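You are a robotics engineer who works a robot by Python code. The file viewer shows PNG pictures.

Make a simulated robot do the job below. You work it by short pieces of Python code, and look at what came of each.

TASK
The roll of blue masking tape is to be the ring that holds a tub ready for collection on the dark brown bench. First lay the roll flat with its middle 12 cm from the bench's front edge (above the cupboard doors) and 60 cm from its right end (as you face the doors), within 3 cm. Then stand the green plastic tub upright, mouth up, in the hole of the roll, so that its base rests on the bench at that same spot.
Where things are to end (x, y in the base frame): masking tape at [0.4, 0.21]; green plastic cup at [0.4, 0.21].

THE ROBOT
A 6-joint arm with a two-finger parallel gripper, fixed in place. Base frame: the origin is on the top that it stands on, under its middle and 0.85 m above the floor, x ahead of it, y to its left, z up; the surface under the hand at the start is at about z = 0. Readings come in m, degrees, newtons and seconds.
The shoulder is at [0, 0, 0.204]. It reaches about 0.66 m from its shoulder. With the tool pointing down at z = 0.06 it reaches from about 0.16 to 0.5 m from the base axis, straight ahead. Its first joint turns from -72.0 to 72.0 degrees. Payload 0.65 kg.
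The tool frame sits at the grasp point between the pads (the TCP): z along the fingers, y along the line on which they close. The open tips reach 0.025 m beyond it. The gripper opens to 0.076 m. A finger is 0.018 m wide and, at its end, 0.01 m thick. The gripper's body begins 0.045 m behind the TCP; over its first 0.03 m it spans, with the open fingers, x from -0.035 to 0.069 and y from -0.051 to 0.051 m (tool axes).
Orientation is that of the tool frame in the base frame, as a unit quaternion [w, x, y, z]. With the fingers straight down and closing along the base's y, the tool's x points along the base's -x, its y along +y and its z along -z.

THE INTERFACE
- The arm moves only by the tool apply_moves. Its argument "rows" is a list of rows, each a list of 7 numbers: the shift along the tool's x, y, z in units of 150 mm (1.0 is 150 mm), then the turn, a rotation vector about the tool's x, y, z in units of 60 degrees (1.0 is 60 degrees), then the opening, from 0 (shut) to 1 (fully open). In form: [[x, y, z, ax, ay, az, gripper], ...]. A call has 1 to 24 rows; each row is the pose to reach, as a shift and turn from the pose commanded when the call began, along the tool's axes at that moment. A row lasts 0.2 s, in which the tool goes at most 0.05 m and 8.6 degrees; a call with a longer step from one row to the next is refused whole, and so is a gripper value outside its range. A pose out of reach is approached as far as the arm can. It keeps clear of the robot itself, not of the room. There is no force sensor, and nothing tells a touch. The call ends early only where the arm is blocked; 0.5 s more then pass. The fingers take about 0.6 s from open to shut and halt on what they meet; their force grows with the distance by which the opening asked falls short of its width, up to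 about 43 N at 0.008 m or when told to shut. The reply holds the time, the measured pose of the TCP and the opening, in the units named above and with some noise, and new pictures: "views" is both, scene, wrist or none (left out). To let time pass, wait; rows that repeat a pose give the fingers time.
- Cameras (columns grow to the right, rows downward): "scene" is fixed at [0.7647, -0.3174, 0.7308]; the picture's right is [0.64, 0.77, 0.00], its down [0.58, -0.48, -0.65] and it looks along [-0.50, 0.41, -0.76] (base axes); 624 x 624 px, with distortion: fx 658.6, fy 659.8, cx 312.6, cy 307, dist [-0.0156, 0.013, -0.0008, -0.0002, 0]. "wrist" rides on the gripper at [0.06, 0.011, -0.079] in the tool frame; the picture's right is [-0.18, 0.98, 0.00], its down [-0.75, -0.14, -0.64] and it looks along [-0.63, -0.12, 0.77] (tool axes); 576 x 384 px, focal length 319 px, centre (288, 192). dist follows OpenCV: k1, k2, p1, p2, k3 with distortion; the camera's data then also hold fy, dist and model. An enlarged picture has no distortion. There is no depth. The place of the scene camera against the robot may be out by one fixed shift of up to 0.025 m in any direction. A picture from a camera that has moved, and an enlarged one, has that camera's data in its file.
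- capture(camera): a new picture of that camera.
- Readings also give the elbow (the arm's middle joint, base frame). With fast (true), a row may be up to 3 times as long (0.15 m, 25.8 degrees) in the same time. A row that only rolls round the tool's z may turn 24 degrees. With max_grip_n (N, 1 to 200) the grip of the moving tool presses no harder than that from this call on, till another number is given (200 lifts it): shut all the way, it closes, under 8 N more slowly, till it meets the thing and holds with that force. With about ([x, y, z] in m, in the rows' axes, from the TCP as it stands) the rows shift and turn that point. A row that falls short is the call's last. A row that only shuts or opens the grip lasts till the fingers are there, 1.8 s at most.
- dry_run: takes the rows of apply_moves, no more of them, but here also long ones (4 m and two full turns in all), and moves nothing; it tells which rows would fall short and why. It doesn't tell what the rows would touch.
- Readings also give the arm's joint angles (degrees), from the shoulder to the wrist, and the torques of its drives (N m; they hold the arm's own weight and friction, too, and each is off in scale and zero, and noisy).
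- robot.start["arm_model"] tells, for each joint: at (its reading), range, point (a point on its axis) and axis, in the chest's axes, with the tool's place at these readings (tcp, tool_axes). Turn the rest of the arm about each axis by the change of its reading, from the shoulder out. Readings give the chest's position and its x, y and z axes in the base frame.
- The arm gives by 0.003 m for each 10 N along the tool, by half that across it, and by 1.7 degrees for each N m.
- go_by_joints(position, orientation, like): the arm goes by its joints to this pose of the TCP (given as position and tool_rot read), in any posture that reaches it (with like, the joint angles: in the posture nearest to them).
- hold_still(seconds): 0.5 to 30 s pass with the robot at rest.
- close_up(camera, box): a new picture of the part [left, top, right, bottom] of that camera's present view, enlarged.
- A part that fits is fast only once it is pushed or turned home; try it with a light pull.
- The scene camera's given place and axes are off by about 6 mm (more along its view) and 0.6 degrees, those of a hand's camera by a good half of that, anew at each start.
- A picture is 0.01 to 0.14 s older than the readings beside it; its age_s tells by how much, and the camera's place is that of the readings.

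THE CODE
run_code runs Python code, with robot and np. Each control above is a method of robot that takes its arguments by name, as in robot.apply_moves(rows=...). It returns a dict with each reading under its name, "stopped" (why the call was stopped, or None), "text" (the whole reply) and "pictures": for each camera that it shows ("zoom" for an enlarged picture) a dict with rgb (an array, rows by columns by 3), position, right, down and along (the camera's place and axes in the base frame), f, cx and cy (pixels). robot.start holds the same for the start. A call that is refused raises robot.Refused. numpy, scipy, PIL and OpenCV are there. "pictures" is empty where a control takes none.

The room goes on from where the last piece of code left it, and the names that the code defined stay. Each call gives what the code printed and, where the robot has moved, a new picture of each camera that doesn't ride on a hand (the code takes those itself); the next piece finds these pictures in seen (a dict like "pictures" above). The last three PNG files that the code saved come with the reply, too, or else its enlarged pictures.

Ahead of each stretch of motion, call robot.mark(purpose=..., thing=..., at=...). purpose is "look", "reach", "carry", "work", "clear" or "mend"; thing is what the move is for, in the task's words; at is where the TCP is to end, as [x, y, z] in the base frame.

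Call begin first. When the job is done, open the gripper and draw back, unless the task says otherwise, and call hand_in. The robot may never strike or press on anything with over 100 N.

Request:
begin()

```text
The code runs in /workdir/runs/start0.
time: 0.0
position: [0.2853, -0.1407, 0.2403]
tool_rot: [0.0, 0.0, 1.0, 0.0]
opening: 0.0762
joint angles: [26.3, 5.0, 0.0, 89.2, 0.0, 90.0, -26.3]
joint torques: [-0.32, -4.19, 0.02, -4.96, 0.09, -0.03, -0.01]
elbow: [0.0152, -0.0097, 0.4035]
chest position: [-0.0005, 0.0007, 0.204]
chest axes: [[1.0, -0.0004, 0.0], [0.0004, 1.0, 0.0], [0.0, 0.0, 1.0]]
at 0 s; pictures: scene
```

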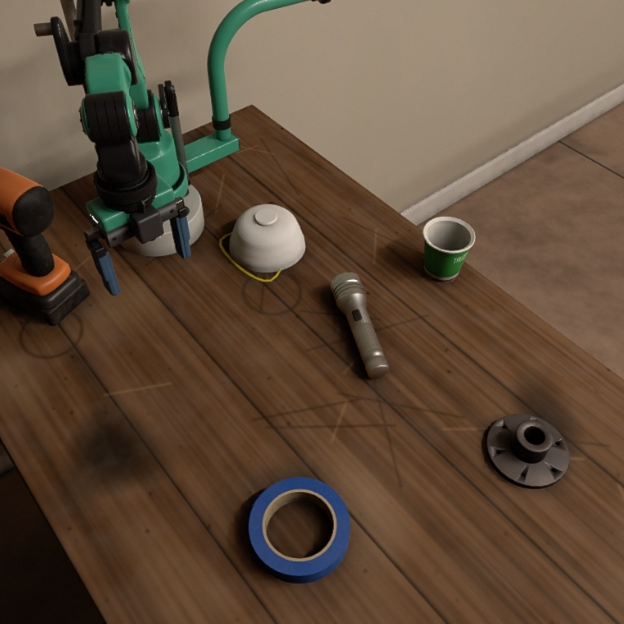

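```python
import json
for k,v in robot.start.items():
    if k=='pictures':
        for c,p in v.items():
            print(c,{a:(b if a!='rgb' else b.shape) for a,b in p.items()})
    else: print(k,v)
r=robot.capture(camera='wrist')
from PIL import Image
print(r['text'])
w0=r['pictures']['wrist']
print({a:(b if a!='rgb' else b.shape) for a,b in w0.items()})
Image.fromarray(w0['rgb']).save('w0.png')
```

```text
stopped None
text time: 0.0
position: [0.2853, -0.1407, 0.2403]
tool_rot: [0.0, 0.0, 1.0, 0.0]
opening: 0.0762
joint angles: [26.3, 5.0, 0.0, 89.2, 0.0, 90.0, -26.3]
joint torques: [-0.32, -4.19, 0.02, -4.96, 0.09, -0.03, -0.01]
elbow: [0.0152, -0.0097, 0.4035]
chest position: [-0.0005, 0.0007, 0.204]
chest axes: [[1.0, -0.0004, 0.0], [0.0004, 1.0, 0.0], [0.0, 0.0, 1.0]]
time 0.0
position [0.2853, -0.1407, 0.2403]
tool_rot [0.0, 0.0, 1.0, 0.0]
opening 0.0762
joint angles [26.3, 5.0, 0.0, 89.2, 0.0, 90.0, -26.3]
joint torques [-0.32, -4.19, 0.02, -4.96, 0.09, -0.03, -0.01]
elbow [0.0152, -0.0097, 0.4035]
chest position [-0.0005, 0.0007, 0.204]
chest axes [[1.0, -0.0004, 0.0], [0.0004, 1.0, 0.0], [0.0, 0.0, 1.0]]
scene {'position': array([ 0.7647, -0.3174,  0.7308]), 'right': array([0.6364, 0.7714, 0.    ]), 'down': array([ 0.5848, -0.4825, -0.6521]), 'along': array([-0.503 ,  0.415 , -0.7581]), 'f': 658.6, 'cx': 312.6, 'cy': 307.0, 'fy': 659.8, 'dist': array([-0.0156,  0.013 , -0.0008, -0.0002,  0.    ]), 'model': 'radial', 'age_s': 0.033, 'rgb': (624, 624, 3)}
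wrist {'position': array([ 0.2236, -0.1296,  0.3198]), 'right': array([ 1.850e-01,  9.827e-01, -7.000e-04]), 'down': array([ 0.752 , -0.1411,  0.6438]), 'along': array([ 0.6326, -0.1196, -0.7652]), 'f': 319.0, 'cx': 288.0, 'cy': 192.0, 'age_s': 0.035, 'rgb': (384, 576, 3)}
arm_model {'at': [26.33, 5.02, 0.0, 89.2, 0.0, 89.96, -26.32], 'range': [[-69.0, 69.0], [-52.0, 84.0], [0.0, 0.0], [28.0, 167.0], [-164.0, 164.0], [-115.0, 115.0], [-172.0, 172.0]], 'point': [[0.0, 0.0, -0.104], [0.0, 0.0, 0.0], [0.0047, -0.0023, 0.0598], [0.0157, -0.0078, 0.1992], [0.1949, -0.0965, 0.202], [0.2845, -0.1408, 0.202], [0.2846, -0.1408, 0.143]], 'axis': [[0.0, 0.0, -1.0], [0.0, 0.0, 0.0], [0.0, 0.0, 0.0], [0.0, 0.0, 0.0], [0.8963, -0.4435, 0.0], [0.4435, 0.8963, 0.0], [0.0007, -0.0003, -1.0]], 'slides': [False, False, False, False, False, False, False], 'tcp': [0.2846, -0.1409, 0.036], 'tool_axes': [[-1.0, 0.0002, -0.0007], [0.0002, 1.0, -0.0003], [0.0007, -0.0003, -1.0]]}
taken
{'position': array([ 0.2236, -0.1296,  0.3198]), 'right': array([ 1.850e-01,  9.827e-01, -7.000e-04]), 'down': array([ 0.752 , -0.1411,  0.6438]), 'along': array([ 0.6326, -0.1196, -0.7652]), 'f': 319.0, 'cx': 288.0, 'cy': 192.0, 'age_s': 0.035, 'rgb': (384, 576, 3)}
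at 0 s; pictures: w0.png
```

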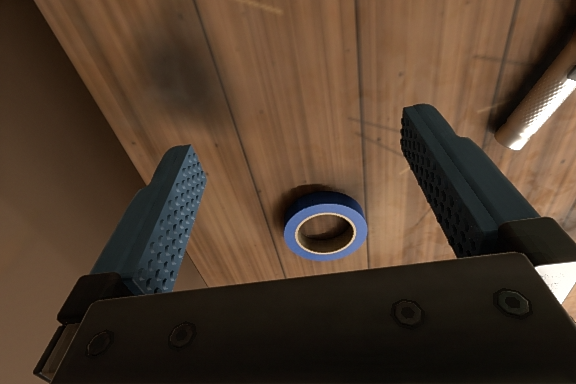

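```python
import cv2
from scipy.spatial.transform import Rotation as Rot
from scipy.optimize import least_squares
S=robot.start['pictures']['scene'] if 'pictures' in robot.start else robot.start['scene']
def ray(c,u,v):
    if c.get('dist') is not None and np.any(c.get('dist')):
        K=np.array([[c['f'],0,c['cx']],[0,c.get('fy',c['f']),c['cy']],[0,0,1]])
        x,y=cv2.undistortPoints(np.array([[[u,v]]],float),K,np.array(c['dist']))[0,0]
    else:
        x=(u-c['cx'])/c['f'];y=(v-c['cy'])/c.get('fy',c['f'])
    d=np.array(c['along'])+x*np.array(c['right'])+y*np.array(c['down'])
    return d/np.linalg.norm(d)
def hit(c,u,v,z=0):
    d=ray(c,u,v);p=np.array(c['position']);return p+d*(z-p[2])/d[2]
def proj(c,P):
    P=np.atleast_2d(P)-np.array(c['position'])
    X=P@np.array(c['right']);Y=P@np.array(c['down']);Z=P@np.array(c['along'])
    x=X/Z;y=Y/Z
    if c.get('dist') is not None and np.any(c.get('dist')):
        k1,k2,p1,p2,k3=c['dist'];r2=x*x+y*y;k=1+k1*r2+k2*r2**2+k3*r2**3
        x,y=x*k+2*p1*x*y+p2*(r2+2*x*x),y*k+p1*(r2+2*y*y)+2*p2*x*y
    return np.c_[c['f']*x+c['cx'],c.get('fy',c['f'])*y+c['cy']]
def zoom(cam,box,name):
    r=robot.close_up(camera=cam,box=box);p=r['pictures']['zoom'];Image.fromarray(p['rgb']).save(name);print(name,p['rgb'].shape,p['f'],p['cx'],p['cy']);return p
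zt=zoom('scene',[235,465,365,595],'zt.png')
zc=zoom('scene',[398,198,502,302],'zc.png')
zw=zoom('wrist',[265,170,385,275],'zw.png')
for n,uv in dict(corner=(252,105),edgeL1=(402,213),edgeL2=(623,377),edgeR1=(0,440),edgeR2=(107,623),back=(60,186),cup=(442,270),tape=(299,535),torch1=(347,280),torch2=(378,372),mask=(268,250),flange=(527,452)).items(): print(n,hit(S,*uv).round(3))
print(proj(S,[[.4,.21,0],[.2853,-.1407,.2403],[0,0,0]]))
```

```text
zt.png (624, 624, 3) 3147.2 372.3 -754.8
zc.png (624, 624, 3) 3940.2 -511.1 652.4
zw.png (384, 576, 3) 1166.5 152.7 80.5
corner [-0.205  0.326  0.   ]
edgeL1 [0.215 0.329 0.   ]
edgeL2 [ 0.641  0.326 -0.   ]
edgeR1 [ 0.2   -0.358  0.   ]
edgeR2 [ 0.478 -0.358  0.   ]
back [-0.214 -0.08   0.   ]
cup [0.349 0.284 0.   ]
tape [ 0.532 -0.145  0.   ]
torch1 [0.271 0.157 0.   ]
torch2 [0.425 0.077 0.   ]
mask [0.143 0.104 0.   ]
flange [0.63  0.137 0.   ]
[[432.86321152 313.05531959]
 [150.74592325 263.01086879]
 [163.90637377 230.71327345]]
at 0 s; pictures: zt.png, zc.png, zw.png
```

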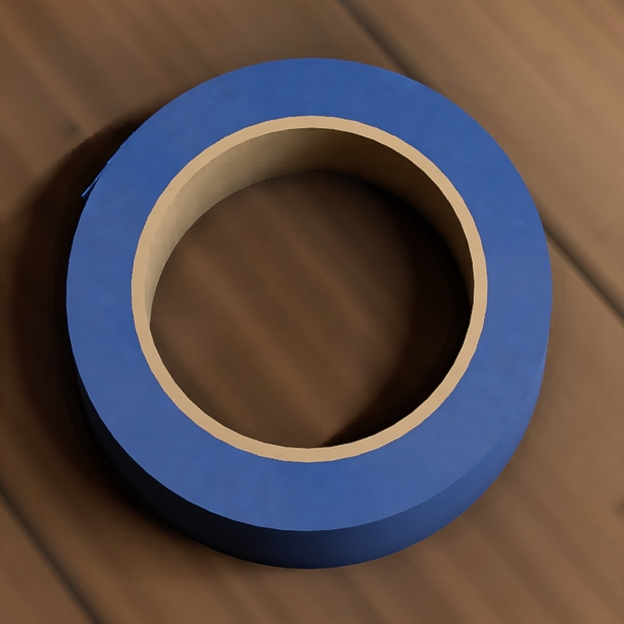

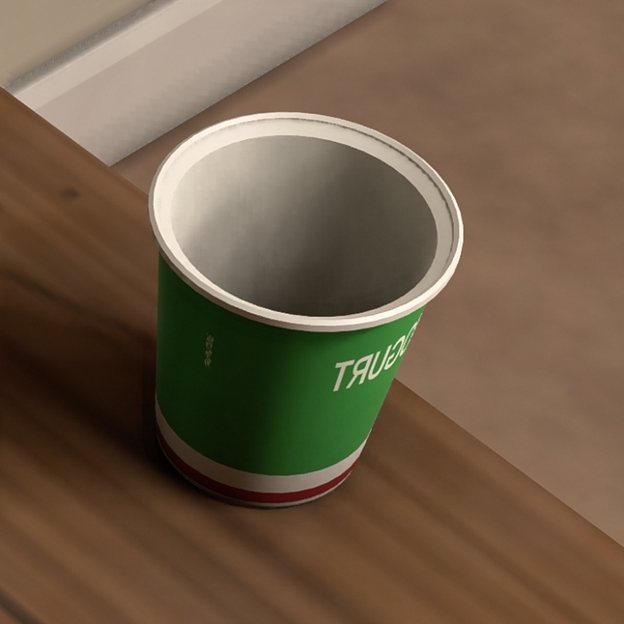

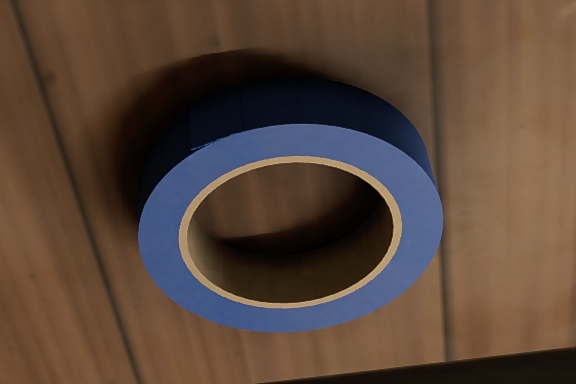

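```python
def circ(c,pts,z):
    P=np.array([hit(c,u,v,z)[:2] for u,v in pts])
    s=least_squares(lambda q:np.hypot(*(P-q[:2]).T)-q[2],[*P.mean(0),.03])
    return s.x.round(4),np.abs(s.fun).max().round(4)
def tan_contours(p):
    im=p['rgb'].astype(int)
    blue=((im[...,2]>im[...,0]+25)).astype(np.uint8)
    cs,h=cv2.findContours(blue,cv2.RETR_CCOMP,cv2.CHAIN_APPROX_NONE)
    cs=sorted(cs,key=lambda c:-cv2.contourArea(c))
    return [c[:,0,:].astype(float) for c in cs[:2]]
o1,i1=tan_contours(zt);o2,i2=tan_contours(zw)
for z in [0.015,0.02,0.025,0.03,0.035]:
    print(z,'scene core',circ(zt,i1[::5],z),'wrist core',circ(zw,i2[::5],z))
z=.025
print('outer top s',circ(zt,[(66,298),(310,58),(552,290),(310,530),(130,135),(480,120),(140,470),(440,496)],z))
print('inner top s',circ(zt,[(145,290),(310,128),(474,290),(310,448)],z))
print('outer bottom s',circ(zt,[(310,569),(200,541),(430,537),(490,487),(135,490)],0))
print('inner bottom s',circ(zt,[(151,320),(180,240),(240,190),(320,170),(400,195),(450,247)],0))
print('outer top w',circ(zw,[(138,234),(300,124),(443,220),(280,332),(190,155),(400,150)],z))
print('outer bottom w',circ(zw,[(200,97),(280,76),(350,85),(400,112)],0))
rim=[(148,203),(290,112),(464,237),(325,331),(200,132),(400,148),(420,303),(200,293)]
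for z in [.05,.06,.07,.08,.09]:print('rim',z,circ(zc,rim,z))
print('base',circ(zc,[(160,445),(180,475),(220,499),(270,508),(320,499),(350,478)],0))
```

```text
0.015 scene core (array([ 0.527 , -0.1404,  0.0418]), np.float64(0.0002)) wrist core (array([ 0.5624, -0.1401,  0.0435]), np.float64(0.0005))
0.02 scene core (array([ 0.5286, -0.1417,  0.0415]), np.float64(0.0002)) wrist core (array([ 0.5568, -0.1399,  0.0428]), np.float64(0.0005))
0.025 scene core (array([ 0.5303, -0.1429,  0.0412]), np.float64(0.0002)) wrist core (array([ 0.5513, -0.1397,  0.0421]), np.float64(0.0005))
0.03 scene core (array([ 0.5319, -0.1442,  0.0409]), np.float64(0.0002)) wrist core (array([ 0.5457, -0.1396,  0.0414]), np.float64(0.0005))
0.035 scene core (array([ 0.5336, -0.1454,  0.0406]), np.float64(0.0002)) wrist core (array([ 0.5402, -0.1394,  0.0406]), np.float64(0.0005))
outer top s (array([ 0.5305, -0.1429,  0.0562]), np.float64(0.0005))
inner top s (array([ 0.5305, -0.1429,  0.0379]), np.float64(0.0))
outer bottom s (array([ 0.5314, -0.1429,  0.0551]), np.float64(0.0001))
inner bottom s (array([ 0.5304, -0.1425,  0.0381]), np.float64(0.0003))
outer top w (array([ 0.5514, -0.1397,  0.0565]), np.float64(0.0001))
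outer bottom w (array([ 0.5516, -0.1412,  0.0576]), np.float64(0.0001))
rim 0.05 (array([0.3325, 0.3051, 0.0395]), np.float64(0.0008))
rim 0.06 (array([0.3388, 0.2959, 0.0389]), np.float64(0.0008))
rim 0.07 (array([0.3452, 0.2868, 0.0383]), np.float64(0.0008))
rim 0.08 (array([0.3515, 0.2776, 0.0377]), np.float64(0.0008))
rim 0.09 (array([0.3579, 0.2685, 0.0372]), np.float64(0.0008))
base (array([0.3484, 0.2826, 0.0263]), np.float64(0.0001))
at 0 s; pictures: none, as the robot has not moved
```

```python
zf=zoom('scene',[75,185,205,315],'zf.png')
zb=zoom('scene',[100,90,290,280],'zb.png')
zt2=zoom('scene',[300,250,440,390],'zt2.png')
tcp=np.array(robot.start['position'])
for s in (-1,1):
    for dx in (-.009,.009):
        print(s,dx,proj(zf,tcp+[dx,s*.0381,-.025]).round(0),proj(w0,tcp+[dx,s*.0381,-.025]).round(0))
print(proj(zb,[0,0,0]))
```

```text
zf.png (624, 624, 3) 3151.2 1138.7 584.2
zb.png (624, 624, 3) 2157.9 697.9 711.4
zt2.png (624, 624, 3) 2933.2 55.9 254.0
-1 -0.009 [[213. 510.]] [[185. 137.]]
-1 0.009 [[253. 557.]] [[202. 174.]]
1 -0.009 [[508. 354.]] [[393. 101.]]
1 0.009 [[551. 397.]] [[392. 145.]]
[[210.40449769 461.84409991]]
at 0 s; pictures: zf.png, zb.png, zt2.png
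```

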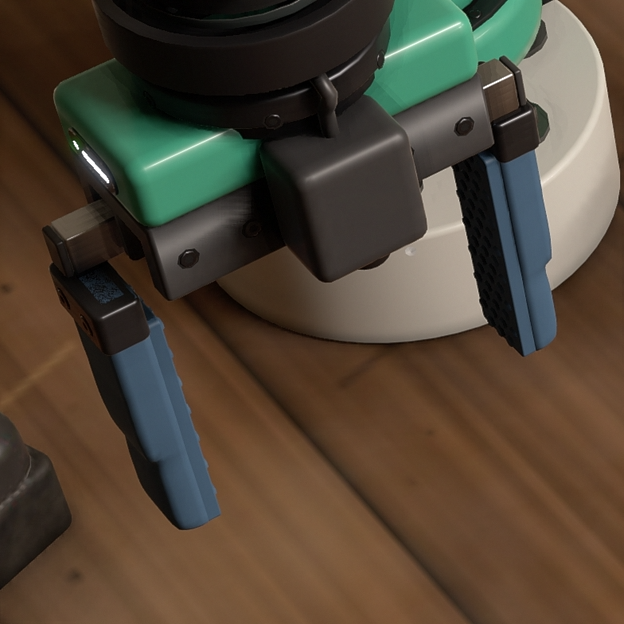

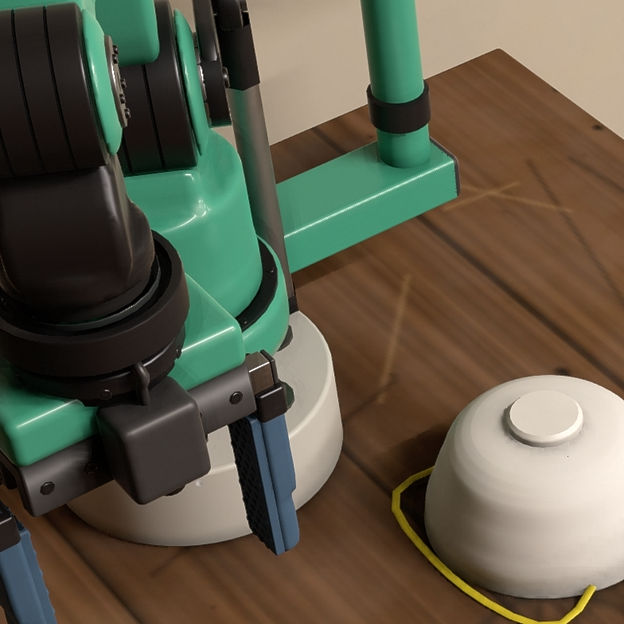

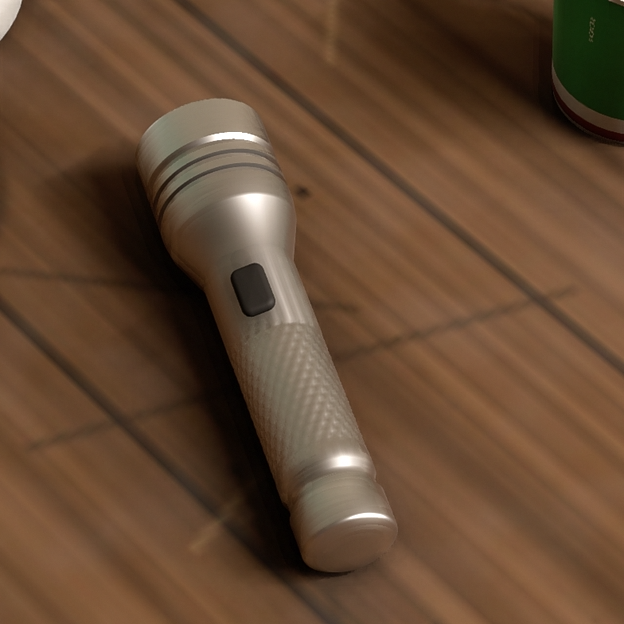

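```python
def tob(p,q,uv):  # pixel in p -> pixel in q (same camera)
    return proj(q,np.array(p['position'])+ray(p,*uv))[0]
basepts=[tob(zf,zb,uv) for uv in [(222,290),(250,314),(290,333),(340,343),(390,342),(440,334),(480,323),(560,283),(595,245),(615,205)]]
print('foot',circ(zb,basepts,0))
zw2=zoom('wrist',[456,20,576,160],'zw2.png')
zw3=zoom('wrist',[150,0,450,200],'zw3.png')
zs3=zoom('scene',[60,350,420,624],'zs3.png')
for uv in [(35,0),(100,103),(145,183),(207,283)]: print('edge w',hit(w0,*uv).round(4))
```

```text
foot (array([-0.0165,  0.0015,  0.0727]), np.float64(0.0008))
zw2.png (384, 576, 3) 874.8 -213.9 471.8
zw3.png (384, 576, 3) 612.4 265.0 368.6
zs3.png (624, 624, 3) 1136.8 437.8 68.2
edge w [ 0.2328 -0.3556  0.    ]
edge w [ 0.3298 -0.3529 -0.    ]
edge w [ 0.4394 -0.3567  0.    ]
edge w [ 0.6637 -0.3548  0.    ]
at 0 s; pictures: zw2.png, zw3.png, zs3.png
```

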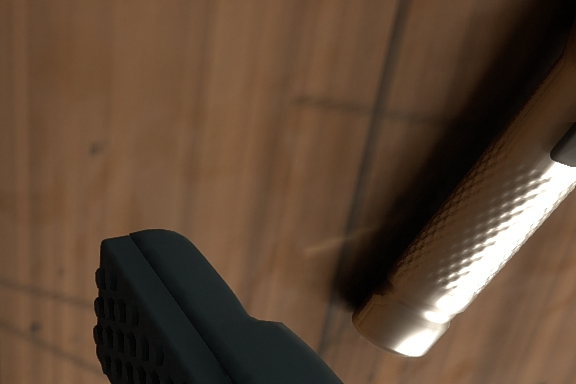

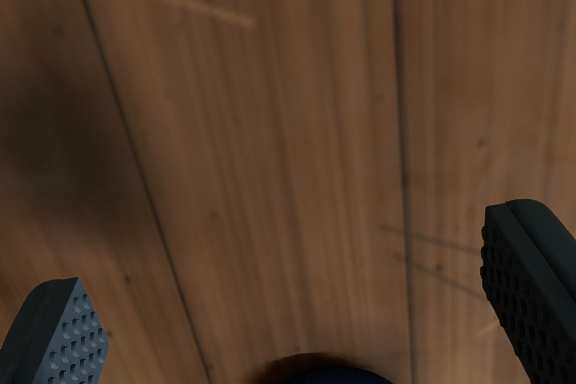

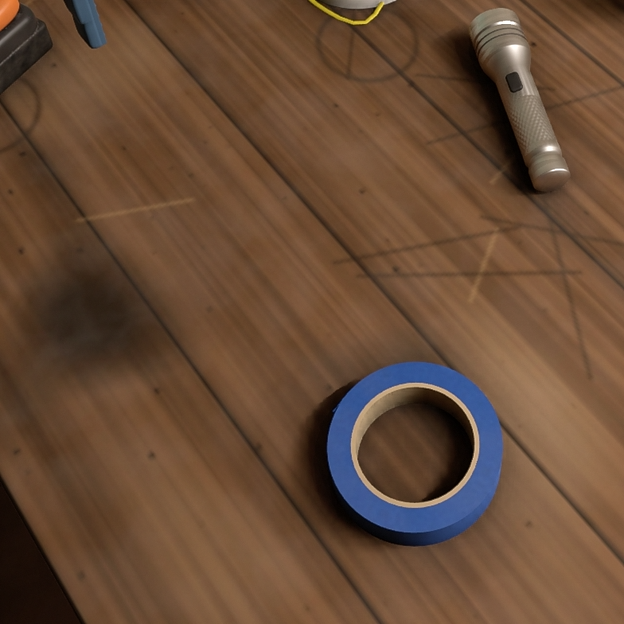

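```python
ties=[(zw3,(254,23),(194,200)),(zw3,(380,227),(333,262)),(zw3,(394,256),(357,275)),(zw3,(481,143),(362,189)),(zw3,(128,279),(157,391)),(zw2,(293,100),(427,143)),(zw2,(306,251),(491,183))]
for c,a,b in ties:
    A=hit(c,*a);B=hit(zs3,*b);print(A.round(4),B.round(4),(A-B).round(4))
def adj(c,q):
    c=dict(c);R=Rot.from_rotvec(q[3:6]).as_matrix()
    c['position']=np.array(c['position'])+q[:3]
    for k in('right','down','along'):c[k]=R@np.array(c[k])
    return c
def cres(c,pts,z,cx,cy,r):
    P=np.array([hit(c,u,v,z)[:2] for u,v in pts]);return np.hypot(P[:,0]-cx,P[:,1]-cy)-r
def res(x):
    qs,qw=x[:6],x[6:12];tx,ty,th,rc,rf,hw,ro=x[12:19]
    out=[qs[:3]/.014,qs[3:]/.007,qw[:3]/.0025,qw[3:]/.005]
    for c,a,b in ties: out.append((hit(adj(c,qw),*a)-hit(adj(zs3,qs),*b))[:2]/.0015)
    out.append(cres(adj(zt,qs),i1[::80],th,tx,ty,rc)/.0005)
    out.append(cres(adj(zw,qw),i2[::50],th,tx,ty,rc)/.0005)
    out.append(cres(adj(zt,qs),[(66,298),(310,58),(552,290),(310,530)],th,tx,ty,ro)/.0005)
    out.append(cres(adj(zt,qs),[(310,569),(200,541),(430,537),(490,487),(135,490)],0,tx,ty,ro)/.0005)
    out.append(cres(adj(zw,qw),[(200,97),(280,76),(350,85),(400,112)],0,tx,ty,ro)/.0007)
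    out.append(cres(adj(zb,qs),basepts,0,0,0,rf)/.001)
    out.append((proj(adj(zf,qs),tcp+[hw,-.0381,-.025])[0]-[219,517])/6)
    out.append((proj(adj(zf,qs),tcp+[hw,.0381,-.025])[0]-[524,355])/6)
    out.append([(hw-.006)/.002])
    return np.concatenate(out)
s=least_squares(res,[0]*12+[.55,-.14,.025,.041,.07,.006,.056]);print(s.x.round(4),s.cost)
qs=s.x[:6];qw=s.x[6:12]
print('base',circ(adj(zc,qs),[(160,445),(180,475),(220,499),(270,508),(320,499),(350,478)],0))
for z in [.07,.072,.074,.076,.08]:print('rim',z,circ(adj(zc,qs),rim,z))
for n,uv in dict(corner=(252,105),edgeL1=(402,213),edgeL2=(623,377),back=(60,186)).items(): print(n,hit(adj(S,qs),*uv).round(3))
print(hit(adj(zt2,qs),200,125,.02),hit(adj(zt2,qs),350,543,.013))
```

```text
[ 0.2817 -0.1459  0.    ] [ 0.2636 -0.1477  0.    ] [0.0181 0.0017 0.    ]
[ 0.3962 -0.0955  0.    ] [ 0.3763 -0.0974  0.    ] [ 0.0199  0.002  -0.    ]
[ 0.4166 -0.0886  0.    ] [ 0.3964 -0.0903  0.    ] [0.0202 0.0018 0.    ]
[ 0.3578 -0.0406  0.    ] [ 0.3378 -0.0416  0.    ] [0.02  0.001 0.   ]
[ 0.4027 -0.2483  0.    ] [ 0.3819 -0.2496  0.    ] [0.0208 0.0014 0.    ]
[0.3529 0.0273 0.    ] [ 0.3354  0.0256 -0.    ] [0.0175 0.0017 0.    ]
[0.4141 0.0427 0.    ] [0.3974 0.0395 0.    ] [0.0167 0.0032 0.    ]
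[ 8.300e-03 -0.000e+00 -1.000e-04  2.100e-03 -6.300e-03  1.600e-03
 -1.500e-03 -1.200e-03 -1.400e-03  1.000e-03  7.600e-03 -4.500e-03
  5.432e-01 -1.421e-01  2.500e-02  4.120e-02  7.250e-02  7.300e-03
  5.580e-02] 12.303798318941759
base (array([0.3611, 0.2822, 0.0263]), np.float64(0.0002))
rim 0.07 (array([0.3577, 0.2861, 0.0382]), np.float64(0.0007))
rim 0.072 (array([0.3589, 0.2842, 0.0381]), np.float64(0.0007))
rim 0.074 (array([0.3602, 0.2824, 0.038 ]), np.float64(0.0007))
rim 0.076 (array([0.3614, 0.2806, 0.0378]), np.float64(0.0007))
rim 0.08 (array([0.364 , 0.2769, 0.0376]), np.float64(0.0007))
corner [-0.187  0.322  0.   ]
edgeL1 [0.229 0.328 0.   ]
edgeL2 [0.653 0.327 0.   ]
back [-0.194 -0.082  0.   ]
[0.29349984 0.14382019 0.02      ] [0.44449593 0.07100268 0.013     ]
at 0 s; pictures: none, as the robot has not moved
```

```python
from scipy.spatial.transform import Slerp
from scipy.interpolate import CubicSpline, PchipInterpolator
R0=Rot.from_quat([0,1,0,0])   # xyzw: fingers down
def ori(yaw,lean=0,side=0):
    # yaw about world z; lean: fingers lean toward the yaw direction; side: fingers lean toward yaw+90
    return Rot.from_euler('z',yaw,degrees=True)*Rot.from_euler('y',-lean,degrees=True)*Rot.from_euler('x',side,degrees=True)*R0
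cmd={'p':np.array(robot.start['position'],float),'R':R0,'g':1.0}
def meas(r):
    w,x,y,z=r['tool_rot'];return np.array(r['position']),Rot.from_quat([x,y,z,w])
def torows(poses):
    Ri=cmd['R'].inv()
    return [[*(Ri.apply(p-cmd['p'])/.15),*((Ri*R).as_rotvec(degrees=True)/60),float(np.clip(g,0,1))] for p,R,g in poses]
def plan(ctrl,R1,g1,n,rot_span=(0,1),g_span=(0,1)):
    """Bezier path from the commanded pose through control points, eased in time"""
    from math import comb
    C=np.array([cmd['p'],*ctrl]);m=len(C)-1
    tt=np.linspace(0,1,400);B=sum(comb(m,i)*(tt**i*(1-tt)**(m-i))[:,None]*C[i] for i in range(m+1))
    L=np.r_[0,np.cumsum(np.linalg.norm(np.diff(B,axis=0),axis=1))]
    sl=Slerp([0,1],Rot.concatenate([cmd['R'],R1]))
    def ease(t,a=.3):
        t=np.clip(t,0,1);v=1/(1-a)
        return v*t*t/(2*a) if t<a else (1-v*(1-t)**2/(2*a) if t>1-a else v*(t-a/2))
    out=[]
    for k in range(1,n+1):
        t=k/n;s_=ease(t)
        p=np.array([np.interp(s_*L[-1],L,B[:,j]) for j in range(3)])
        R=sl([float(np.clip(ease((t-rot_span[0])/(rot_span[1]-rot_span[0]),.2),0,1))])[0]
        g=cmd['g']+(g1-cmd['g'])*np.clip((t-g_span[0])/(g_span[1]-g_span[0]),0,1)
        out.append((p,R,g))
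    return out
def steps(poses):
    ps=[(cmd['p'],cmd['R'],0)]+poses
    return max(np.linalg.norm(a[0]-b[0]) for a,b in zip(ps,ps[1:])).round(4),max(np.degrees((a[1].inv()*b[1]).magnitude()) for a,b in zip(ps,ps[1:])).round(2)
def go(poses,**kw):
    global last
    r=robot.apply_moves(rows=[[float(v) for v in row] for row in torows(poses)],**kw)
    cmd['p'],cmd['R'],cmd['g']=poses[-1]
    p,R=meas(r);last=r
    print('stopped',r['stopped'],'t',r['time'],'pos',p,'err',(p-cmd['p']).round(4),'rot err',(R*cmd['R'].inv()).as_rotvec(degrees=True).round(2),'open',r['opening'])
    print(' joints',r['joint angles'],'torques',r['joint torques'])
    return r
def dry(poses): 
    r=robot.dry_run(rows=[[float(v) for v in row] for row in torows(poses)]);print(r['text'])
def u(a): return np.array([np.cos(np.radians(a)),np.sin(np.radians(a)),0])
def tape_grip(c,yaw,z=.031): return np.array([c[0],c[1],z])+.047*u(yaw-90)-.0056*u(yaw)
tape=np.array([.545,-.142]);YAW=-52;LEAN=20
Rg=ori(YAW,LEAN);pg=tape_grip(tape,YAW);print(pg,Rg.as_matrix().round(3))
pre=pg-.065*Rg.apply([0,0,1])
P=plan([pre+[-.03,.01,.09],pre],Rg,.05/.0762,11);print(steps(P))
dry(P+[(pg,Rg,.6)])
for y in (10,26,45):
    dry([(pg+[0,0,.08],Rg,.6),(tape_grip([.408,.198],y),ori(y,LEAN),.6)])
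```

```text
[ 0.50451579 -0.16652323  0.031     ] [[-0.579  0.788  0.211]
 [ 0.74   0.616 -0.27 ]
 [-0.342  0.    -0.94 ]]
(np.float64(0.034), np.float64(6.3))
every row is in reach
every row is in reach
every row is in reach
every row is in reach
at 0 s; pictures: scene
```

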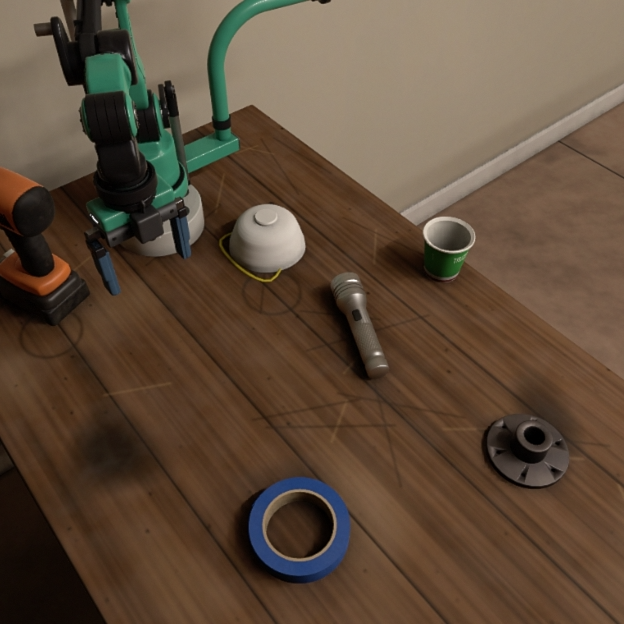

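```python
robot.mark(purpose='reach',thing='roll of blue masking tape',at=[float(v) for v in pg])
r=go(P,views='both')
w1=r['pictures']['wrist'];s1=r['pictures']['scene'];p1,R1=meas(r)
Image.fromarray(w1['rgb']).save('w1.png')
zs=zoom('scene',[170,370,390,590],'zs.png')
o,i=tan_contours(w1)
print(circ(w1,i[::5],.025))
```

```text
stopped None t 3.2 pos [ 0.4896 -0.1498  0.0919] err [-0.0012 -0.0008 -0.0002] rot err [ 0.19  0.04 -0.13] open 0.0549
 joints [13.0, 60.8, 0.0, 105.5, -12.8, 74.7, 40.9] torques [-0.34, -9.02, 0.02, -4.82, -0.05, -0.21, 0.06]
zs.png (624, 624, 3) 1861.7 404.3 -177.8
(array([ 0.5582, -0.1419,  0.043 ]), np.float64(0.0097))
at 3 s; pictures: scene, w1.png, zs.png
```

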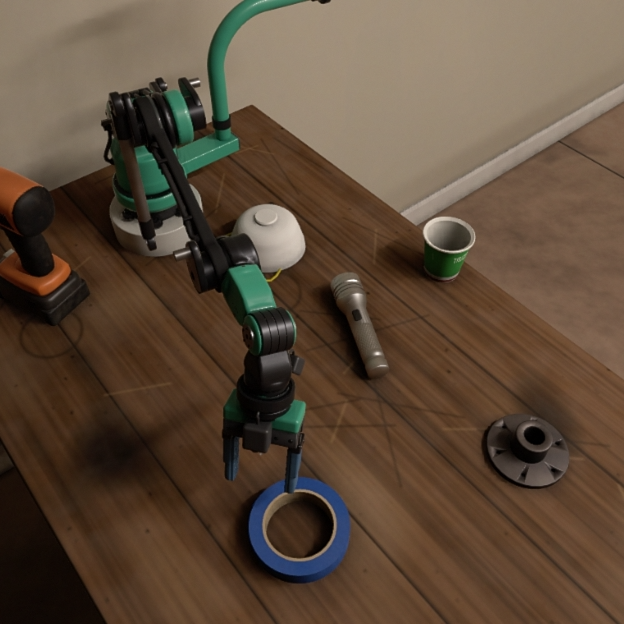

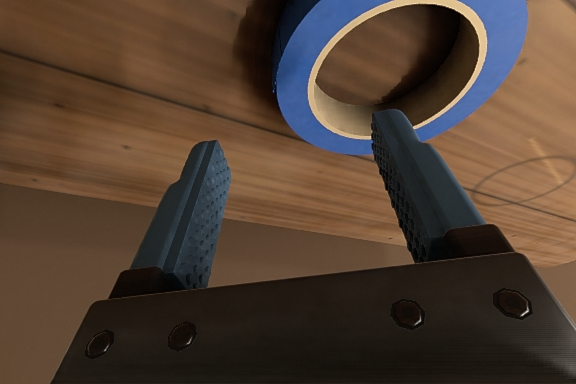

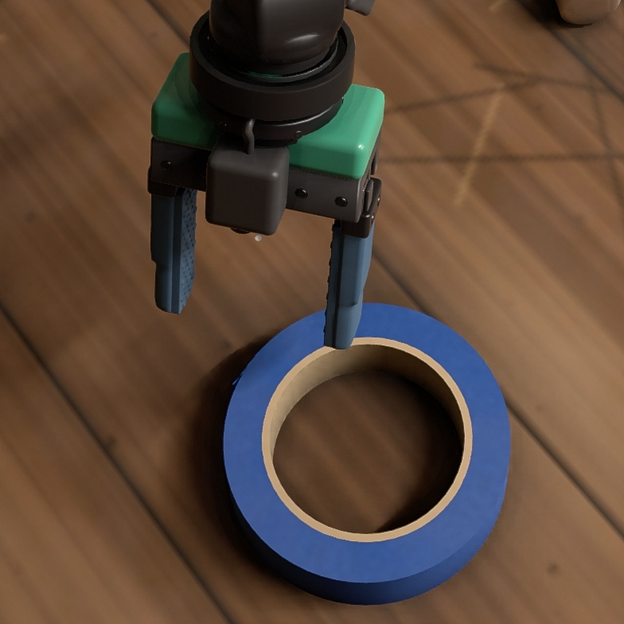

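```python
def subedge(p,seed,chan,win=4):
    """refine edge points along the local normal (seed ordered along a curve)"""
    from scipy.ndimage import map_coordinates,gaussian_filter
    im=gaussian_filter(chan,0.7);seed=np.array(seed,float);out=[]
    T=np.gradient(seed,axis=0);T/=np.linalg.norm(T,axis=1)[:,None];N=np.c_[-T[:,1],T[:,0]]
    t=np.arange(-win,win+.01,.25)
    for s_,n in zip(seed,N):
        q=s_+t[:,None]*n;v=map_coordinates(im,[q[:,1],q[:,0]],order=1);g=np.abs(np.gradient(v));out.append(q[g.argmax()])
    return np.array(out)
im=w1['rgb'].astype(int);blue=((im[...,2]>im[...,0]+25)).astype(np.uint8)
cs,h=cv2.findContours(blue,cv2.RETR_LIST,cv2.CHAIN_APPROX_NONE)
pts=np.vstack([c[:,0,:] for c in cs]).astype(float)
pts=pts[(pts[:,1]>2)&(pts[:,1]<160)&(pts[:,0]>265)&~((pts[:,0]>365)&(pts[:,0]<440)&(pts[:,1]>100))]
W=np.array([hit(w1,*a,.025)[:2] for a in pts])
c0=circ(w1,[(308,95),(330,38),(400,0),(486,40),(460,95),(350,137)],.025);print(c0)
rr=np.hypot(*(W-c0[0][:2]).T)
core1=pts[np.abs(rr-c0[0][2])<.002];out1=pts[(np.abs(rr-.056)<.003)&(pts[:,1]>90)]
print(len(core1),circ(w1,core1,.025),len(out1),circ(w1,out1,.025))
def adjw(c,q):   # correction in the camera's own axes
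    c=dict(c);M=np.c_[c['right'],c['down'],c['along']]
    return adj(c,np.r_[M@q[:3],M@q[3:6]])
def tip(p,R,op,s,dx): return p+R.apply([dx,s*op/2,.025])
def res(x):
    qs,qw=x[:6],x[6:12];tx,ty,th,rc,rf,hw,ro=x[12:19]
    out=[qs[:3]/.014,qs[3:]/.007,qw[:3]/.0025,qw[3:]/.005]
    for c,a,b in ties: out.append((hit(adjw(c,qw),*a)-hit(adj(zs3,qs),*b))[:2]/.0015)
    out.append(cres(adj(zt,qs),i1[::80],th,tx,ty,rc)/.0005)
    out.append(cres(adjw(zw,qw),i2[::50],th,tx,ty,rc)/.001)
    out.append(cres(adjw(w1,qw),core1[::35],th,tx,ty,rc)/.001)
    out.append(cres(adj(zt,qs),[(66,298),(310,58),(552,290),(310,530)],th,tx,ty,ro)/.0005)
    out.append(cres(adj(zt,qs),[(310,569),(200,541),(430,537),(490,487),(135,490)],0,tx,ty,ro)/.0005)
    out.append(cres(adjw(zw,qw),[(200,97),(280,76),(350,85),(400,112)],0,tx,ty,ro)/.001)
    out.append(cres(adj(zb,qs),basepts,0,0,0,rf)/.001)
    out.append((proj(adj(zf,qs),tcp+[hw,-.0381,-.025])[0]-[219,517])/6)
    out.append((proj(adj(zf,qs),tcp+[hw,.0381,-.025])[0]-[524,355])/6)
    out.append((proj(adj(zs,qs),tip(p1,R1,.0549,-1,-hw))[0]-[181,313])/4)
    out.append((proj(adj(zs,qs),tip(p1,R1,.0549,1,-hw))[0]-[326,346])/4)
    out.append([(hw-.006)/.002])
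    return np.concatenate(out)
s=least_squares(res,[0]*12+[.55,-.14,.025,.041,.07,.006,.056]);print(s.x.round(4),s.cost);print(s.fun.round(1))
qs=s.x[:6];qw=s.x[6:12]
print('base',circ(adj(zc,qs),[(160,445),(180,475),(220,499),(270,508),(320,499),(350,478)],0))
```

```text
(array([ 0.5493, -0.1453,  0.0412]), np.float64(0.0007))
285 (array([ 0.5501, -0.1454,  0.0423]), np.float64(0.0005)) 168 (array([ 0.5495, -0.1452,  0.0567]), np.float64(0.0014))
[ 9.900e-03 -6.000e-04  7.000e-04  7.000e-04 -5.200e-03  4.000e-04
 -2.600e-03 -2.600e-03 -3.000e-04  3.700e-03 -2.700e-03  4.100e-03
  5.442e-01 -1.432e-01  2.550e-02  4.120e-02  7.250e-02  7.500e-03
  5.570e-02] 11.769087760128887
[ 0.7 -0.   0.   0.1 -0.7  0.1 -1.  -1.  -0.1  0.7 -0.5  0.8 -0.6  0.3
  0.7 -0.2  0.8 -0.4  1.  -0.8  0.6 -0.  -0.3 -0.4 -0.9  0.2 -0.6 -0.4
 -0.6 -0.1 -0.3 -0.2 -0.2 -0.3  0.1  0.1  0.3  0.2  0.   0.4  0.8  0.6
  0.3  0.5  0.7  0.1  0.2  0.1 -0.1  0.3 -0.   0.1  0.1  0.4 -0.2  0.1
 -0.3 -0.2  0.2  0.4 -0.4  0.1 -0.1  0.2 -0.7  0.6  0.5 -1.   0.9  0.2
 -0.3 -0.1 -0.6  0.2  0.9  0.9 -0.2 -0.8 -0.7  0.5 -0.1 -0.1  0.4 -0.5
 -1.   0.4  0.5  0.3 -0.8 -0.5  0.8]
base (array([0.3624, 0.2815, 0.0263]), np.float64(0.0002))
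at 3 s; pictures: none, as the robot has not moved
```

```python
tape=np.array([.545,-.1435]);pg=tape_grip(tape,YAW)
robot.mark(purpose='reach',thing='roll of blue masking tape',at=[float(v) for v in pg])
P=plan([pg],Rg,cmd['g'],5);print(steps(P))
r=go(P+[(pg,Rg,0.0)],max_grip_n=30,views='both')
w2=r['pictures']['wrist'];Image.fromarray(w2['rgb']).save('w2.png')
zs2=zoom('scene',[190,400,390,600],'zs.png')
```

```text
(np.float64(0.0187), np.float64(0.0))
stopped None t 7.0 pos [ 0.5027 -0.1678  0.0314] err [-0.0018  0.0002  0.0004] rot err [ 0.19  0.04 -0.13] open 0.0182
 joints [14.8, 76.8, 0.0, 108.1, -12.3, 74.3, 39.1] torques [-0.4, -8.95, -0.05, -5.27, -0.04, -0.18, 0.02]
zs.png (624, 624, 3) 2047.5 382.3 -288.9
at 7 s; pictures: scene, w2.png, zs.png
```

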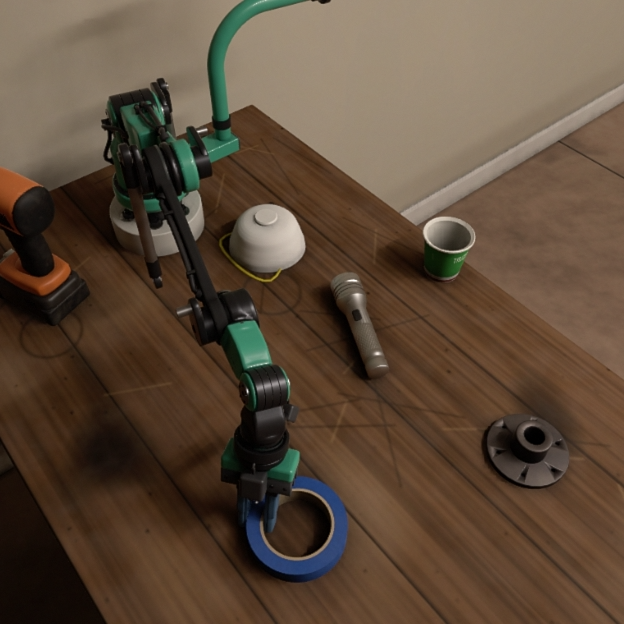

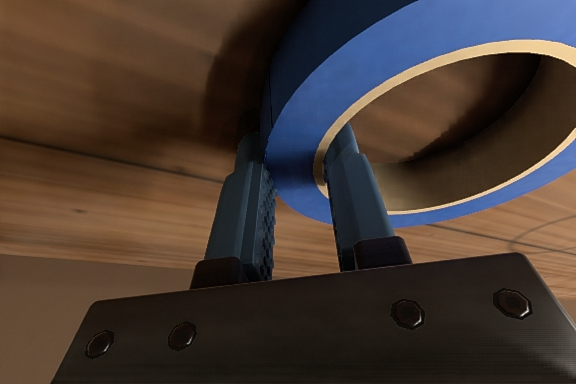

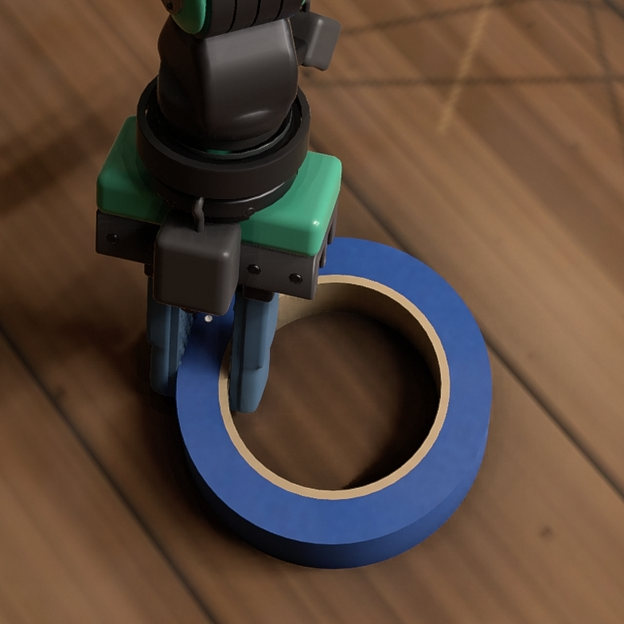

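```python
p2,R2=meas(last)
def fit3(cams_pts,rad,x0):
    """circle of known radius: centre + tilt from (camera, pixels) pairs"""
    def f(x):
        n=np.array([x[3],x[4],1.]);n/=np.linalg.norm(n);o=[]
        for c,pp in cams_pts:
            C=np.array(c['position'])
            for a in pp:
                d=ray(c,*a);t=(x[:3]-C)@n/(d@n);o.append(np.linalg.norm(C+t*d-x[:3])-rad)
        return np.array(o)
    s=least_squares(f,[*x0,0,0],loss='soft_l1',f_scale=.0005);return s.x.round(4),np.abs(s.fun).max().round(4)
print(circ(adj(zs2,qs),[(219,385),(250,303),(335,275),(410,300),(449,385),(415,468),(335,499),(255,465)],.0255))
print(circ(adjw(w2,qw),[(313,172),(330,128),(380,85),(450,52),(530,40),(572,140),(500,194),(420,213)],.0255))
cup=np.array([.3625,.2815]);spot=np.array([.4075,.199])
tc=np.array([.5432,-.1448,.0125])
off_t=R2.inv().apply(tc-p2)
Rp=ori(26,LEAN)
pp_=np.r_[spot,.0125]-Rp.apply(off_t);pp_[2]=.031;print('place tcp',pp_)
away=np.r_[(spot-cup)/np.linalg.norm(spot-cup),0]
hov=pp_+.012*away+[0,0,.04]
P=plan([pg+[-.005,0,.11],hov+[.01,-.02,.14],hov],Rp,0,16,rot_span=(.08,.92));print(steps(P))
A=np.array([.2935,.1438]);B=np.array([.4445,.071])
for p,R,g in P:
    c=p+R.apply(off_t);t=np.clip((c[:2]-A)@(B-A)/((B-A)@(B-A)),0,1)
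    print(p.round(3),'tape',c.round(3),'torch',(np.linalg.norm(c[:2]-A-t*(B-A))-.056-.015).round(3),'cup',(np.linalg.norm(c[:2]-cup)-.094).round(3))
dry(P)
```

```text
(array([ 0.5413, -0.1443,  0.041 ]), np.float64(0.0016))
(array([ 0.542 , -0.144 ,  0.0411]), np.float64(0.0027))
place tcp [0.42161154 0.15463441 0.031     ]
(np.float64(0.0366), np.float64(7.25))
[ 0.504 -0.168  0.035] tape [ 0.545 -0.145  0.016] torch 0.167 cup 0.37
[ 0.503 -0.166  0.046] tape [ 0.544 -0.143  0.027] torch 0.165 cup 0.367
[ 0.501 -0.159  0.064] tape [ 0.54  -0.133  0.045] torch 0.155 cup 0.357
[ 0.497 -0.144  0.085] tape [ 0.533 -0.114  0.066] torch 0.134 cup 0.337
[ 0.491 -0.118  0.106] tape [ 0.523 -0.084  0.087] torch 0.103 cup 0.305
[ 0.483 -0.087  0.124] tape [ 0.511 -0.049  0.105] torch 0.066 cup 0.268
[ 0.476 -0.053  0.136] tape [ 0.498 -0.012  0.118] torch 0.028 cup 0.23
[ 0.468 -0.019  0.145] tape [0.485 0.025 0.126] torch -0.01 cup 0.19
[0.459 0.017 0.149] tape [0.471 0.062 0.13 ] torch -0.043 cup 0.151
[0.451 0.052 0.148] tape [0.457 0.099 0.129] torch -0.041 cup 0.112
[0.443 0.087 0.139] tape [0.443 0.134 0.12 ] torch -0.015 cup 0.074
[0.436 0.116 0.123] tape [0.43  0.162 0.104] torch 0.004 cup 0.043
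[0.431 0.133 0.103] tape [0.42  0.178 0.084] torch 0.015 cup 0.024
[0.429 0.141 0.086] tape [0.415 0.185 0.067] torch 0.019 cup 0.016
[0.428 0.143 0.075] tape [0.414 0.188 0.056] torch 0.021 cup 0.013
[0.427 0.144 0.071] tape [0.413 0.188 0.052] torch 0.021 cup 0.012
every row is in reach
at 7 s; pictures: scene
```

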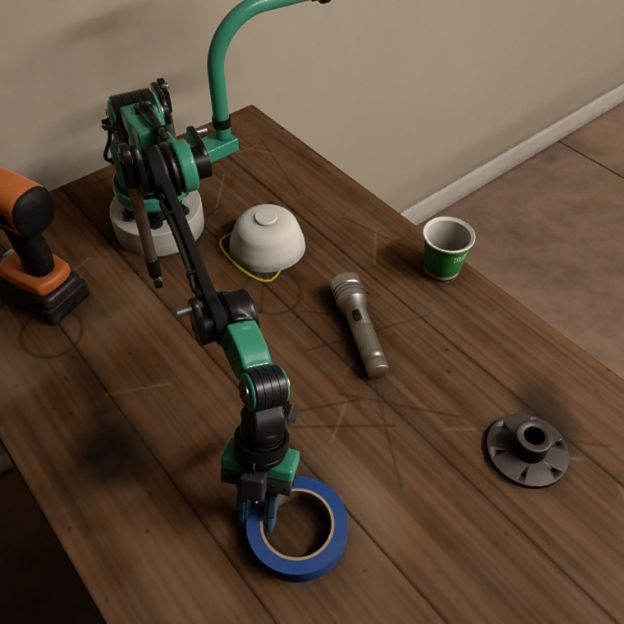

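```python
tc=np.array([.5422,-.1445,.0125]);off_t=R2.inv().apply(tc-p2)
pp_=np.r_[spot,.0125]-Rp.apply(off_t);pp_[2]=.031
hov=pp_+.012*away+[0,0,.04]
P=plan([pg+[-.005,0,.10],hov+[.01,-.02,.12],hov],Rp,0,16,rot_span=(.08,.92));print(steps(P))
robot.mark(purpose='carry',thing='roll of blue masking tape',at=[float(v) for v in pp_])
r=go(P,views='both');p3,R3=meas(r)
w3=r['pictures']['wrist'];Image.fromarray(w3['rgb']).save('w3.png')
zs4=zoom('scene',[340,200,510,370],'zs.png')
```

```text
(np.float64(0.0353), np.float64(7.25))
stopped None t 10.4 pos [0.4272 0.1433 0.0721] err [-0.0007 -0.0017  0.0011] rot err [-0.36  0.06 -0.12] open 0.0182
 joints [-17.7, 43.3, 0.0, 127.8, 2.7, 70.3, -8.8] torques [-0.43, -7.17, -0.01, -4.84, 0.14, -0.32, 0.05]
zs.png (624, 624, 3) 2412.7 -100.6 392.2
at 10 s; pictures: scene, w3.png, zs.png
```

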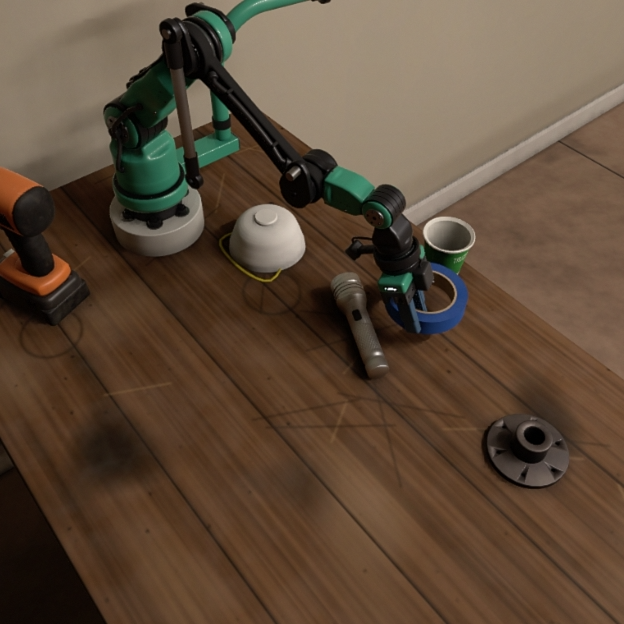

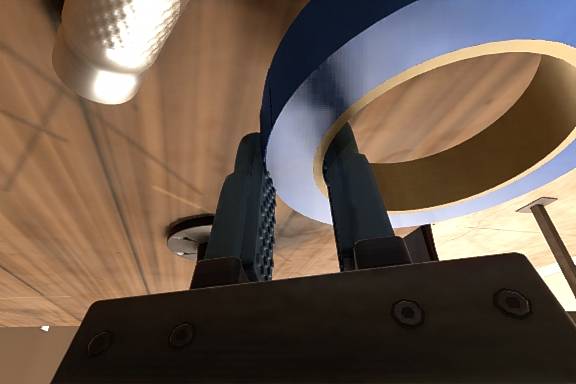

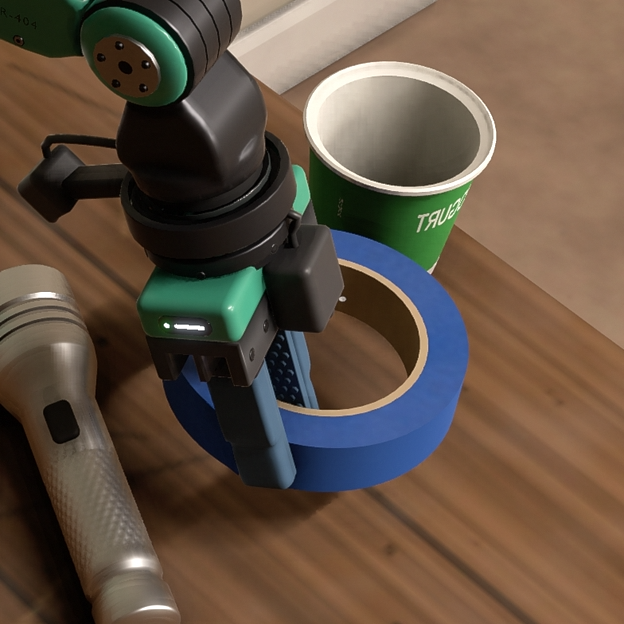

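```python
c3=p3+R3.apply(off_t);print('pred centre',c3)
zt3=zoom('scene',[375,245,479,349],'zt3.png')
corepts=[(340,259),(385,273),(418,308),(428,350),(414,384),(380,407),(330,416),(280,408)]
print(circ(adj(zs4,qs),corepts,c3[2]+.013))
print(fit3([(adj(zs4,qs),corepts),(adjw(w3,qw),[(313,172),(330,128),(380,85),(450,52),(530,40),(572,140),(500,194),(420,213)])],.0412,c3+[0,0,.013]))
def overlay(c,circles,name,sc=1):
    im=c['rgb'].copy()
    for cen,rad,*n in circles:
        Rn=Rot.align_vectors([n[0]],[[0,0,1]])[0] if n else Rot.identity()
        a=np.linspace(0,2*np.pi,60);Q=np.array(cen)+Rn.apply(rad*np.c_[np.cos(a),np.sin(a),0*a])
        for q in proj(c,Q): 
            if np.all(np.abs(q)<5000): cv2.circle(im,(int(round(q[0])),int(round(q[1]))),1,(255,0,0),-1)
    Image.fromarray(im).save(name)
overlay(adj(zt3,qs),[(c3+[0,0,.013],.0412),(c3+[0,0,.013],.0557),(c3-[0,0,.0125],.0557)],'ov.png')
overlay(adjw(w3,qw),[(c3+[0,0,.013],.0412),(c3+[0,0,.013],.0557),(c3-[0,0,.0125],.038)],'ov2.png')
```

```text
pred centre [0.41266127 0.18666072 0.05289523]
zt3.png (624, 624, 3) 3943.3 -373.8 371.4
(array([0.4137, 0.1844, 0.0406]), np.float64(0.0012))
(array([ 0.4126,  0.185 ,  0.0662,  0.0226, -0.0041]), np.float64(0.0051))
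at 10 s; pictures: zt3.png, ov.png, ov2.png
```

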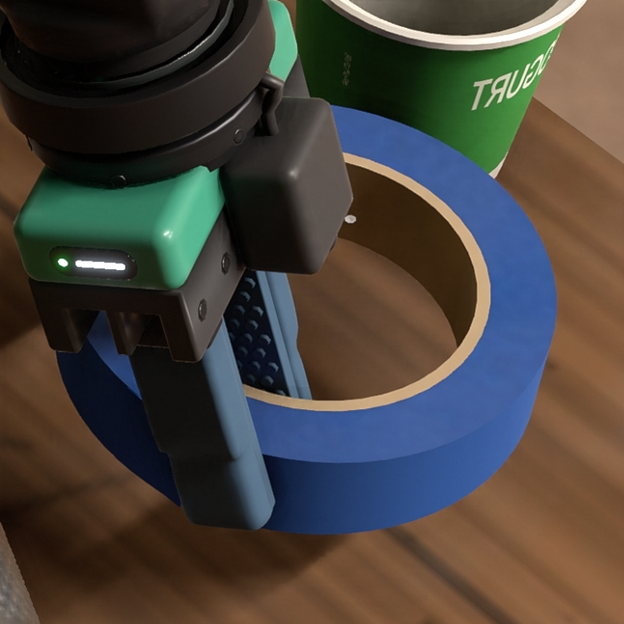

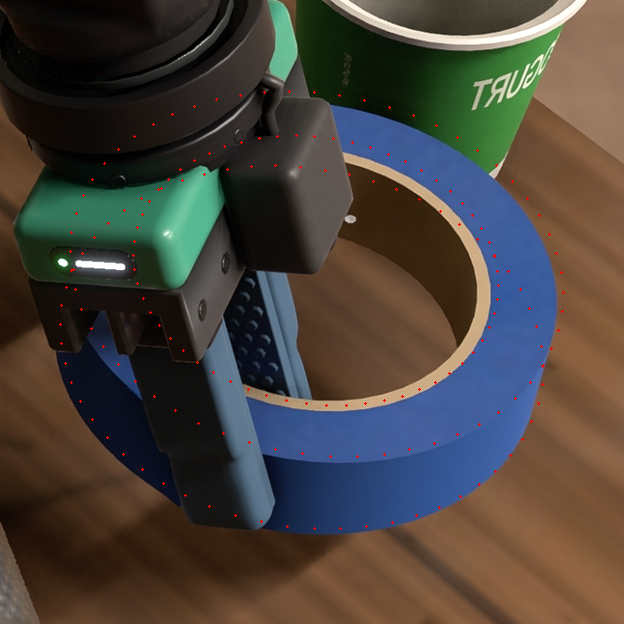

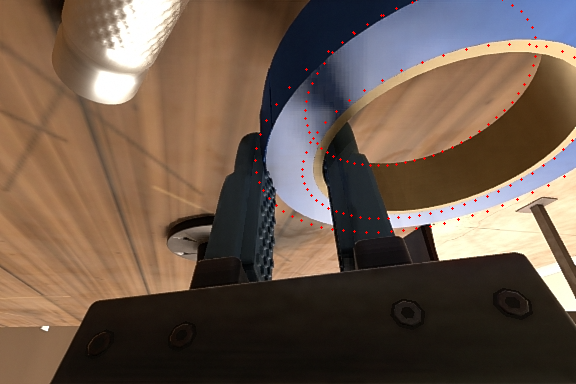

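```python
pp_[2]=.0302
pl=pp_+[0,.001,0]
P=plan([pl+[0,0,.018],pl],Rp,0,5);print(steps(P))
r=go(P,views='both');p4,R4=meas(r)
w4=r['pictures']['wrist'];Image.fromarray(w4['rgb']).save('w4.png')
zs5=zoom('scene',[350,205,500,355],'zs.png')
print(p4+R4.apply(off_t))
```

```text
(np.float64(0.0123), np.float64(0.0))
stopped None t 11.7 pos [0.4222 0.1565 0.033 ] err [ 0.0001 -0.0001  0.0028] rot err [-0.09 -0.1  -0.09] open 0.0182
 joints [-19.6, 50.5, 0.0, 136.1, 2.2, 70.2, -6.7] torques [-0.33, -6.98, -0.02, -3.71, 0.22, -0.15, -0.07]
zs.png (624, 624, 3) 2734.5 -155.2 423.7
[0.40769487 0.19994336 0.01395728]
at 12 s; pictures: scene, w4.png, zs.png
```

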